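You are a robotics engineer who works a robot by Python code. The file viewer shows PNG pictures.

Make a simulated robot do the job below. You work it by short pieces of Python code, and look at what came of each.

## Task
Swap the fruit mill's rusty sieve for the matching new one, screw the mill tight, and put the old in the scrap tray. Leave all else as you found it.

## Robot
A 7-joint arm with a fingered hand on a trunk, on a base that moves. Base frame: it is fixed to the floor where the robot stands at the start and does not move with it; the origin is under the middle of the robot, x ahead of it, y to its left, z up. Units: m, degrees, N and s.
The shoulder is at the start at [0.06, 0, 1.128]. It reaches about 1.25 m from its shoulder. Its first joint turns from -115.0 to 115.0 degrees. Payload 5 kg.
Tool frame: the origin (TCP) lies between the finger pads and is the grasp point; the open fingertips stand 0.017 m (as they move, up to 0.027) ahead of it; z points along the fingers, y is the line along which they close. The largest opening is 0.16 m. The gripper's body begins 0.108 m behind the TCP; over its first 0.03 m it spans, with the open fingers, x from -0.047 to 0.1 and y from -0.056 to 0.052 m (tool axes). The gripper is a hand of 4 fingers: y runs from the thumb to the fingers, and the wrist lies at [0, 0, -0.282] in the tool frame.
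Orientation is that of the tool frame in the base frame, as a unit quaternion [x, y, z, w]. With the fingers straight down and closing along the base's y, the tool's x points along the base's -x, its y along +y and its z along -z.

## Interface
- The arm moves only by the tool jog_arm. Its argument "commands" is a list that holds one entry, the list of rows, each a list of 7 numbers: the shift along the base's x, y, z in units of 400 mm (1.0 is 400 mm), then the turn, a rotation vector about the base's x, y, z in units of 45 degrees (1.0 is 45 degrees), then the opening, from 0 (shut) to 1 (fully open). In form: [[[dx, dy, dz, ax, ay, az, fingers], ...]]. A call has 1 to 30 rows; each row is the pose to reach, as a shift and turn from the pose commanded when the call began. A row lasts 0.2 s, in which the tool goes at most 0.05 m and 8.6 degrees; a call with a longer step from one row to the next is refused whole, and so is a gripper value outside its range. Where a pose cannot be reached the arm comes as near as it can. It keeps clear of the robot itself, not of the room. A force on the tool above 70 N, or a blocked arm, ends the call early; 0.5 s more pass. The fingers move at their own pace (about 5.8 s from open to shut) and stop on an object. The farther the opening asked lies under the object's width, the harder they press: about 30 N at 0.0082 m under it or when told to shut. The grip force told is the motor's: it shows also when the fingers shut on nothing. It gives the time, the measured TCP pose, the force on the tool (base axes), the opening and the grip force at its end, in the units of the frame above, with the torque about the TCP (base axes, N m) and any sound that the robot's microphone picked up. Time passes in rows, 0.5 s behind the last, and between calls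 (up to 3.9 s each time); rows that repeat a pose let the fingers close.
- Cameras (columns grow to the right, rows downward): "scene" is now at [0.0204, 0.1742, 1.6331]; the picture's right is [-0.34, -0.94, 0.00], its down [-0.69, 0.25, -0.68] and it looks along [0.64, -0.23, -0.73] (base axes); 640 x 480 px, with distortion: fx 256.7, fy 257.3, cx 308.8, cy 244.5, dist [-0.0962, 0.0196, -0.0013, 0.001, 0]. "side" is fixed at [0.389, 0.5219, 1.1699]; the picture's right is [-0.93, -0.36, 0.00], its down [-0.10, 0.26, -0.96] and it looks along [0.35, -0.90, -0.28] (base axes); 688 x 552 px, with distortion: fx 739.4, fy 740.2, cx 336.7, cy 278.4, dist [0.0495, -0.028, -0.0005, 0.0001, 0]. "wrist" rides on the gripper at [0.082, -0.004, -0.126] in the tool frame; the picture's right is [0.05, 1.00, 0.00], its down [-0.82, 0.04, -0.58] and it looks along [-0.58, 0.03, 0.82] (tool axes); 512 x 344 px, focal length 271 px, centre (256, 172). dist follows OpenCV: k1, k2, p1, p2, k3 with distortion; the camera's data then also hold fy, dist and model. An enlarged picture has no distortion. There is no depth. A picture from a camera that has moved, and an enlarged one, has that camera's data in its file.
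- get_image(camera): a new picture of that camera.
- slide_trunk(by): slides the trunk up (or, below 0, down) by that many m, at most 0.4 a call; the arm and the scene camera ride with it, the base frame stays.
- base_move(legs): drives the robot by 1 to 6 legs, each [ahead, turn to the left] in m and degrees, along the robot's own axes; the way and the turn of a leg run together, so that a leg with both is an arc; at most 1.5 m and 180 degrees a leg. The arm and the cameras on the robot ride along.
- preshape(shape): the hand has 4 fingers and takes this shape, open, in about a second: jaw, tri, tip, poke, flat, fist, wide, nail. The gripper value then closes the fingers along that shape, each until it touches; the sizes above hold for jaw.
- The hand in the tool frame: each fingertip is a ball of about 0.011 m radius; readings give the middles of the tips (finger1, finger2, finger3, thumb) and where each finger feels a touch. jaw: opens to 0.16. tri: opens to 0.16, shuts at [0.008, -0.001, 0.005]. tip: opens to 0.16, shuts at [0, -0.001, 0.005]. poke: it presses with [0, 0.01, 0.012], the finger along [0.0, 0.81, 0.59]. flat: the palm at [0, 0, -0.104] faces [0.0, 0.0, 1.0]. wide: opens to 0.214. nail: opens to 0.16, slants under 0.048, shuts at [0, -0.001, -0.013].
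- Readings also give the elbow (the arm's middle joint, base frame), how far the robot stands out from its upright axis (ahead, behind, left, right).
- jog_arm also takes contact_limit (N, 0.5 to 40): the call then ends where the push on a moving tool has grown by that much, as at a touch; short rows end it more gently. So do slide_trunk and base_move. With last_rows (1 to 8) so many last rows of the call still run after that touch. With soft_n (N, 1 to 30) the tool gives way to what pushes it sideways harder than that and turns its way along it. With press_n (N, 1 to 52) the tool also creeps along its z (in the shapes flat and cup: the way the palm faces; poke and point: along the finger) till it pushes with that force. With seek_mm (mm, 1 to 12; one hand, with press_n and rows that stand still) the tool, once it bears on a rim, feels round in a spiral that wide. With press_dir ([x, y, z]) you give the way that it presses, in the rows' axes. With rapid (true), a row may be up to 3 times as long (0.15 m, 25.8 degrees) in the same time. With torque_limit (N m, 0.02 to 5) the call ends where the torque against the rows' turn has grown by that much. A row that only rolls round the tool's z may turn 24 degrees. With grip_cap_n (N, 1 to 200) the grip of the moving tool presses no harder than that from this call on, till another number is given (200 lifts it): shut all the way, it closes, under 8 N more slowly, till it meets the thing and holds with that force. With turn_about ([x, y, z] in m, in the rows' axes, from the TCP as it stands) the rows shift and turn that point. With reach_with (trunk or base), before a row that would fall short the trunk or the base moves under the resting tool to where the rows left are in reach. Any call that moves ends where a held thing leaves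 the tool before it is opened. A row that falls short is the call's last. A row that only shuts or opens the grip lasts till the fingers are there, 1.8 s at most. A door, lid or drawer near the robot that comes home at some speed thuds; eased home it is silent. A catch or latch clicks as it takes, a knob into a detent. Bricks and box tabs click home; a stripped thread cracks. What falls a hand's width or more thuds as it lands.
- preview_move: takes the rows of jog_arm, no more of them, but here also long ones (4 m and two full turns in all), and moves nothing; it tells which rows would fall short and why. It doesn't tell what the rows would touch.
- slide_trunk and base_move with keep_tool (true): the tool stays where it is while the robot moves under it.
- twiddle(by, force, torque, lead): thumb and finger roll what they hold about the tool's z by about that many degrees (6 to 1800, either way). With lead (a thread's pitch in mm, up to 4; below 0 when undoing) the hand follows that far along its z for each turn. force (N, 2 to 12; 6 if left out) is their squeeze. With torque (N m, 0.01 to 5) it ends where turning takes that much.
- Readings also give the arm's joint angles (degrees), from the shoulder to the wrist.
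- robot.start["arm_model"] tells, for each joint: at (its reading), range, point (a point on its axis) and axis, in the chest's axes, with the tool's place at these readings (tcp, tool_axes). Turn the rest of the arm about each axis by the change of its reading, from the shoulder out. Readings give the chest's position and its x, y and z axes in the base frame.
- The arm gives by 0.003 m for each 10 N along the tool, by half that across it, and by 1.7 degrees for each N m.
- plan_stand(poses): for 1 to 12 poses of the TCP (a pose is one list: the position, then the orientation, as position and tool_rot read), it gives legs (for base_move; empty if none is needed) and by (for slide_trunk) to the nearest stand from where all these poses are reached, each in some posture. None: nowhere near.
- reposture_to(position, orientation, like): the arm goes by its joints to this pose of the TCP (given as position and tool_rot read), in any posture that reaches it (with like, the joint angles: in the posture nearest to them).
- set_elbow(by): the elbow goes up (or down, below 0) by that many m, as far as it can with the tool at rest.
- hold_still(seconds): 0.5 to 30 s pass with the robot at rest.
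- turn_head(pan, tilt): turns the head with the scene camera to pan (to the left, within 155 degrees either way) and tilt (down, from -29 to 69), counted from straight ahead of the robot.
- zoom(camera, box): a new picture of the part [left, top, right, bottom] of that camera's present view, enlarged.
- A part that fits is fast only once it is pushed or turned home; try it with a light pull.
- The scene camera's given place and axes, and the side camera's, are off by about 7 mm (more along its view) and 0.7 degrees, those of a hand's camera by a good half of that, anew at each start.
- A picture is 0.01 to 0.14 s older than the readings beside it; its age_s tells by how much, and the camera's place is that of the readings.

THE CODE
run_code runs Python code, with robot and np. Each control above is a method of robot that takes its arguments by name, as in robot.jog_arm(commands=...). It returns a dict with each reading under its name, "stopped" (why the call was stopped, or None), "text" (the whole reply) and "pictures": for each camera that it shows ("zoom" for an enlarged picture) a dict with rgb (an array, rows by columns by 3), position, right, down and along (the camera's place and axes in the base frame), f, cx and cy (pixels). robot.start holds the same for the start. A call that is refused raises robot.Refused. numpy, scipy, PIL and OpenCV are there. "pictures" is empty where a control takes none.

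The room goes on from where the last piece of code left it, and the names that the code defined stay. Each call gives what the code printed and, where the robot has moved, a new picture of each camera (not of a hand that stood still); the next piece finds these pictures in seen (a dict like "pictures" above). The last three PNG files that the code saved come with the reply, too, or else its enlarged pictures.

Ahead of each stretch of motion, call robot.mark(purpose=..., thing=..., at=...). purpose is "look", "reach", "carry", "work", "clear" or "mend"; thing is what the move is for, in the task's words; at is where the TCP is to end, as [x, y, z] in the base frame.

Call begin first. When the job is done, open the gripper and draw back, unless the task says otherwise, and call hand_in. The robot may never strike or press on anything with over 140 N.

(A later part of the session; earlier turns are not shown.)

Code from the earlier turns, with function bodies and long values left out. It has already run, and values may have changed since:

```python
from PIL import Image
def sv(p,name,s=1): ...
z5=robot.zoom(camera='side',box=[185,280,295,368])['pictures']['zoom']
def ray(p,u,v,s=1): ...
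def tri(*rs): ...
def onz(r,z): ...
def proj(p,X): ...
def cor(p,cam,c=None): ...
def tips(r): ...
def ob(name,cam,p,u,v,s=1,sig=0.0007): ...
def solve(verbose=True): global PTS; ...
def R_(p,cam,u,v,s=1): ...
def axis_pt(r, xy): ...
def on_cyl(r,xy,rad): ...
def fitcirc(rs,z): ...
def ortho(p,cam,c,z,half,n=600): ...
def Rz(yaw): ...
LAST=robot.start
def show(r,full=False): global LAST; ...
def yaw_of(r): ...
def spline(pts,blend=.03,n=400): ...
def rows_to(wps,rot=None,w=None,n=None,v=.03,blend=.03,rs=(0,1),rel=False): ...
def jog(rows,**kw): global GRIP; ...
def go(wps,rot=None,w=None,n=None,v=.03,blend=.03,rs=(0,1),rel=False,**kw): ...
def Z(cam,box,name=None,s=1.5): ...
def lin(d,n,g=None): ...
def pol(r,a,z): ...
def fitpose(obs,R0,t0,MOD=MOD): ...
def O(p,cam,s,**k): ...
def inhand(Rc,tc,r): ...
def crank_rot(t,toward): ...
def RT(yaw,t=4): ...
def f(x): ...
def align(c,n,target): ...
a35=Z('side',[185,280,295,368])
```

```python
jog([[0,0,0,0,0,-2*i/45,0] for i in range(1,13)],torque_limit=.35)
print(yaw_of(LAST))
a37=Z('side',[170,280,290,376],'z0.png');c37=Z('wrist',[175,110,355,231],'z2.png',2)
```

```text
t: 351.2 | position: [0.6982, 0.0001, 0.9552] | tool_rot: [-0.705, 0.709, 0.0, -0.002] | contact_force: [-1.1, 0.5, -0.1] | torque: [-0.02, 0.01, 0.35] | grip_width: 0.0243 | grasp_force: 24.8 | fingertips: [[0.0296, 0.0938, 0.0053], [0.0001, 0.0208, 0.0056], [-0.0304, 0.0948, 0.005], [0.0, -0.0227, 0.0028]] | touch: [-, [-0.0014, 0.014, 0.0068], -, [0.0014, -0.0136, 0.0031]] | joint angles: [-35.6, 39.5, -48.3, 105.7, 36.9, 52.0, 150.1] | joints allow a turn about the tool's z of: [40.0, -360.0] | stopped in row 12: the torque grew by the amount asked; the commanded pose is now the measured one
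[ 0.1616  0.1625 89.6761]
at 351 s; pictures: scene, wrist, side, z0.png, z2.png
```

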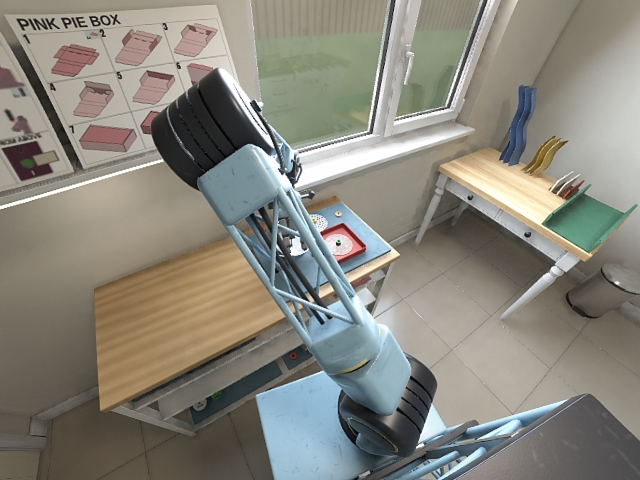

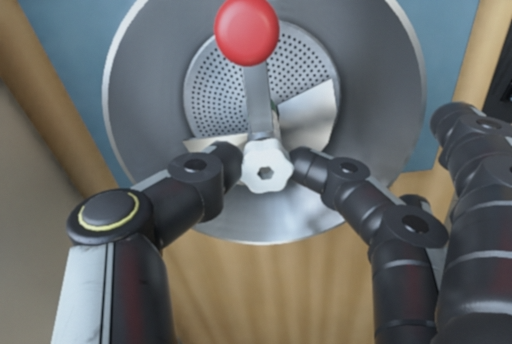

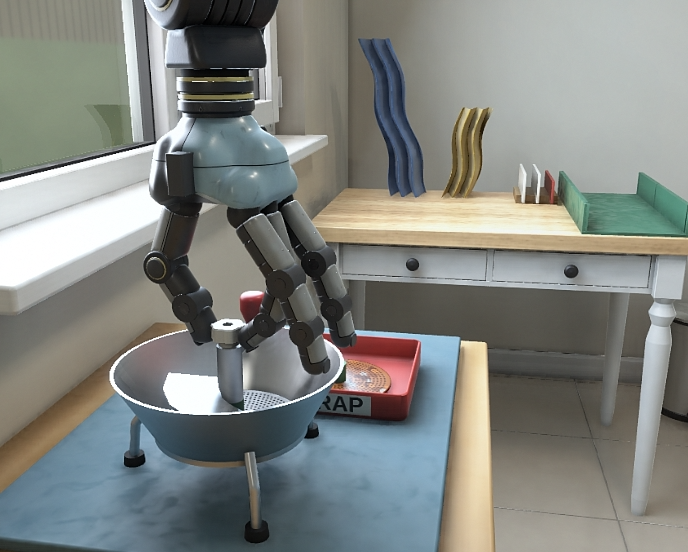

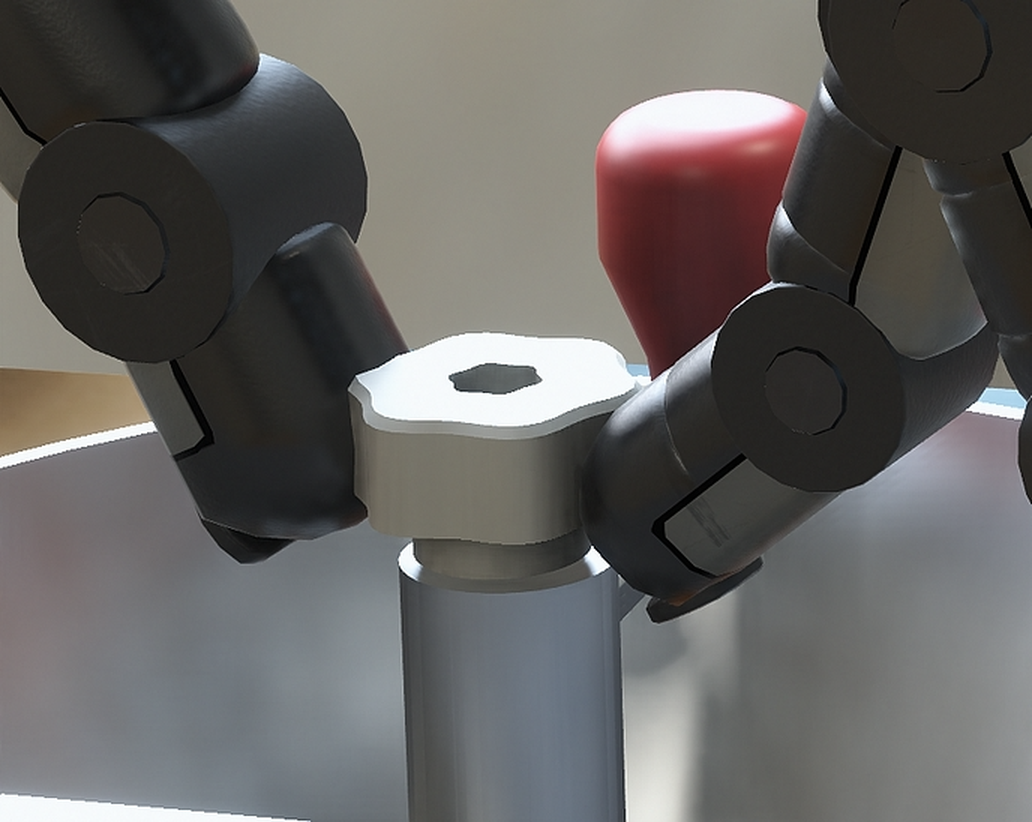

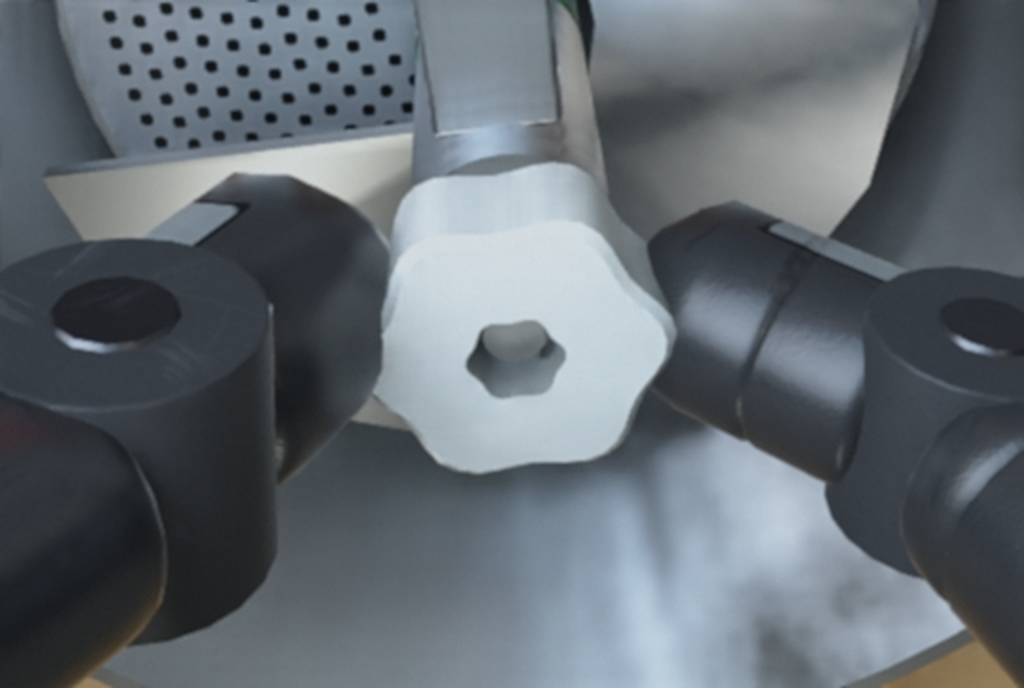

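```python
robot.mark(purpose='clear',thing="fruit mill's nut",at=[.58,-.06,1.11])
jog([[0,0,0,0,0,0,.04/.16]],grip_cap_n=200)
assert LAST['grip_width']>.033
p=LAST['position']
go([[p[0],p[1],1.06],[.58,-.06,1.11]],w=.16,n=14,blend=.05)
a38=Z('side',[90,260,440,540],'z0.png');b38=Z('scene',[250,190,390,295],'z1.png');a39=Z('side',[185,280,295,368],'z2.png')
```

```text
t: 352.9 | position: [0.6985, 0.0004, 0.9552] | tool_rot: [-0.702, 0.712, 0.0, -0.001] | contact_force: [0.3, 1.2, 0.7] | mean force: [-0.21, 0.21, 0.17] | torque: [0.0, -0.01, 0.02] | grip_width: 0.0418 | grasp_force: 0.1 | fingertips: [[0.0296, 0.121, -0.0121], [0.0, 0.0301, 0.0057], [-0.0299, 0.1239, -0.0144], [-0.0008, -0.0335, 0.0037]] | joint angles: [-35.6, 39.6, -48.4, 105.7, 37.0, 52.1, 150.5] | joints allow a turn about the tool's z of: [40.0, -360.0]
t: 356.2 | position: [0.5818, -0.0599, 1.1092] | tool_rot: [-0.702, 0.712, 0.0, -0.001] | contact_force: [1.0, 0.5, -0.7] | torque: [-0.02, 0.03, -0.02] | grip_width: 0.1595 | grasp_force: 0.0 | fingertips: [[0.0299, 0.1253, -0.0155], [0.0, 0.0897, 0.0058], [-0.0306, 0.1223, -0.0125], [0.0001, -0.093, 0.004]] | joint angles: [-48.5, 17.2, -64.1, 115.2, 18.1, 58.5, 156.5] | joints allow a turn about the tool's z of: [60.0, -340.0]
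at 356 s; pictures: scene, wrist, side, z0.png, z1.png, z2.png
```

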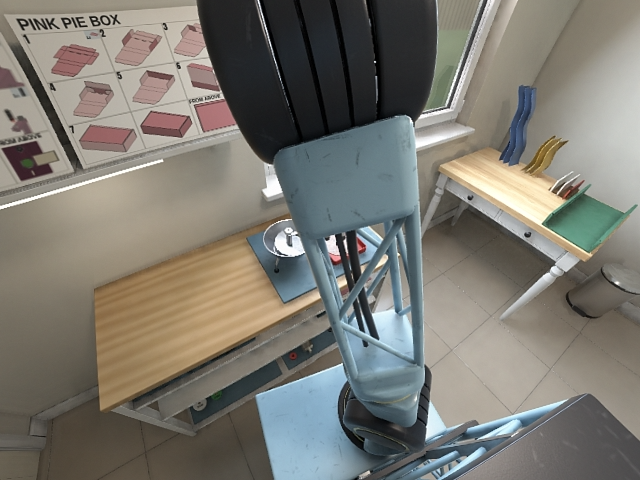

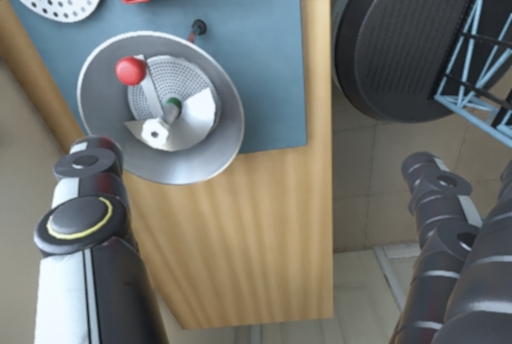

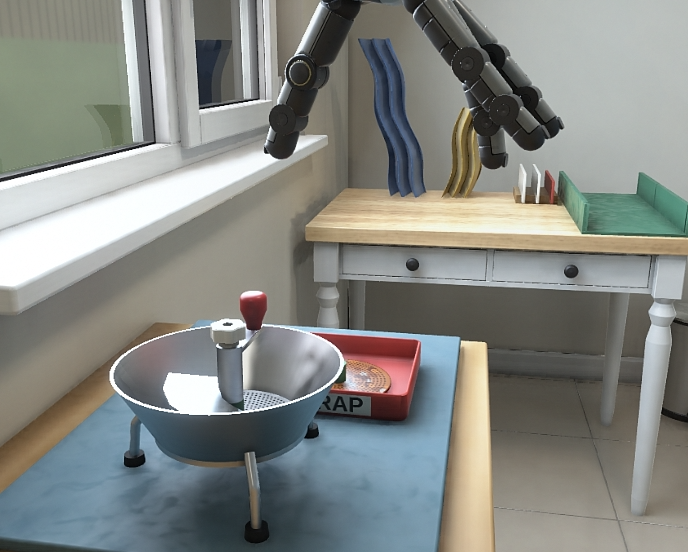

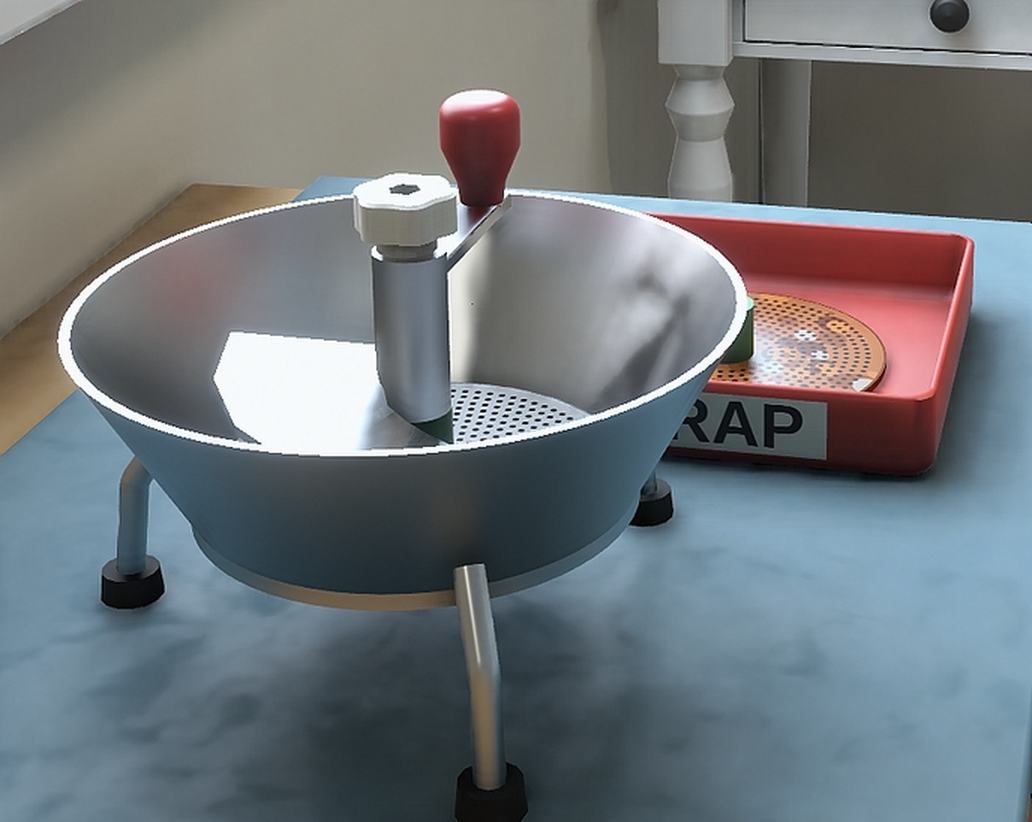

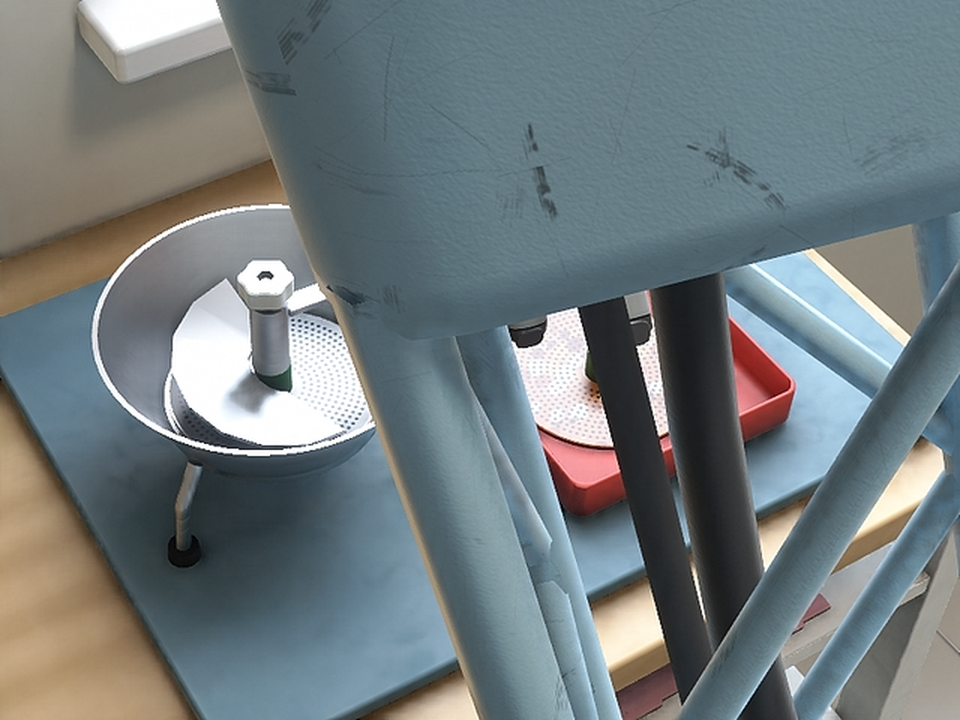

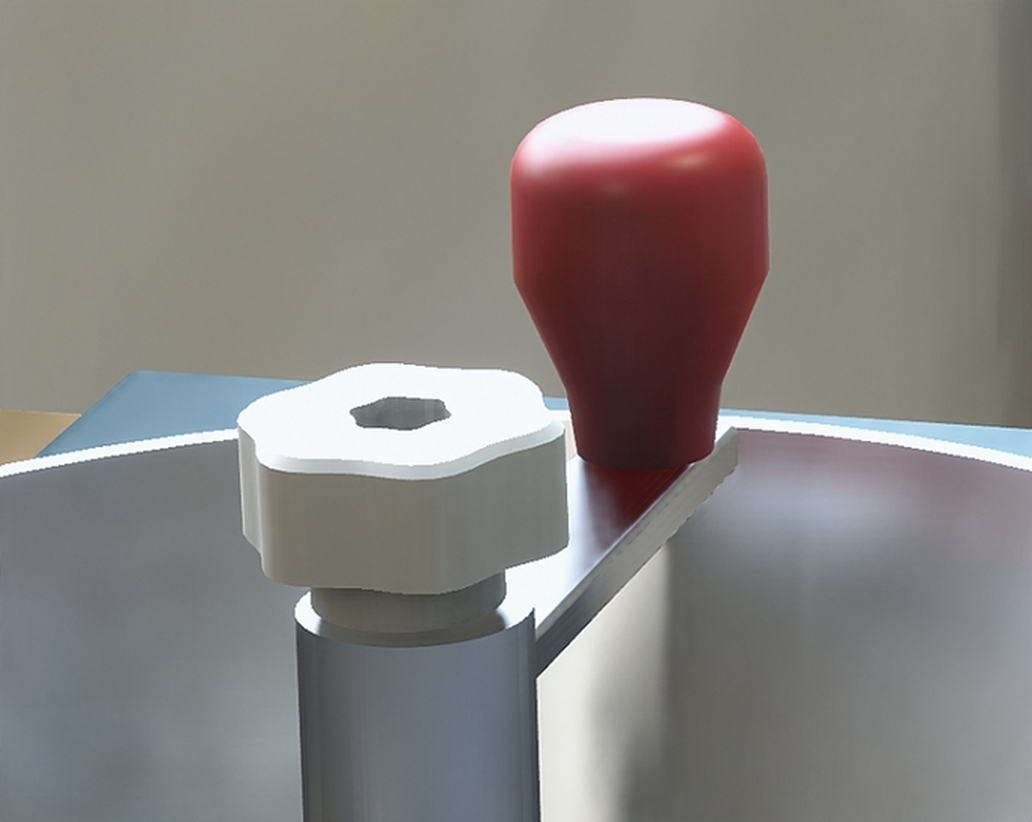

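Request:
hand_in()

```text
Handed in.
```

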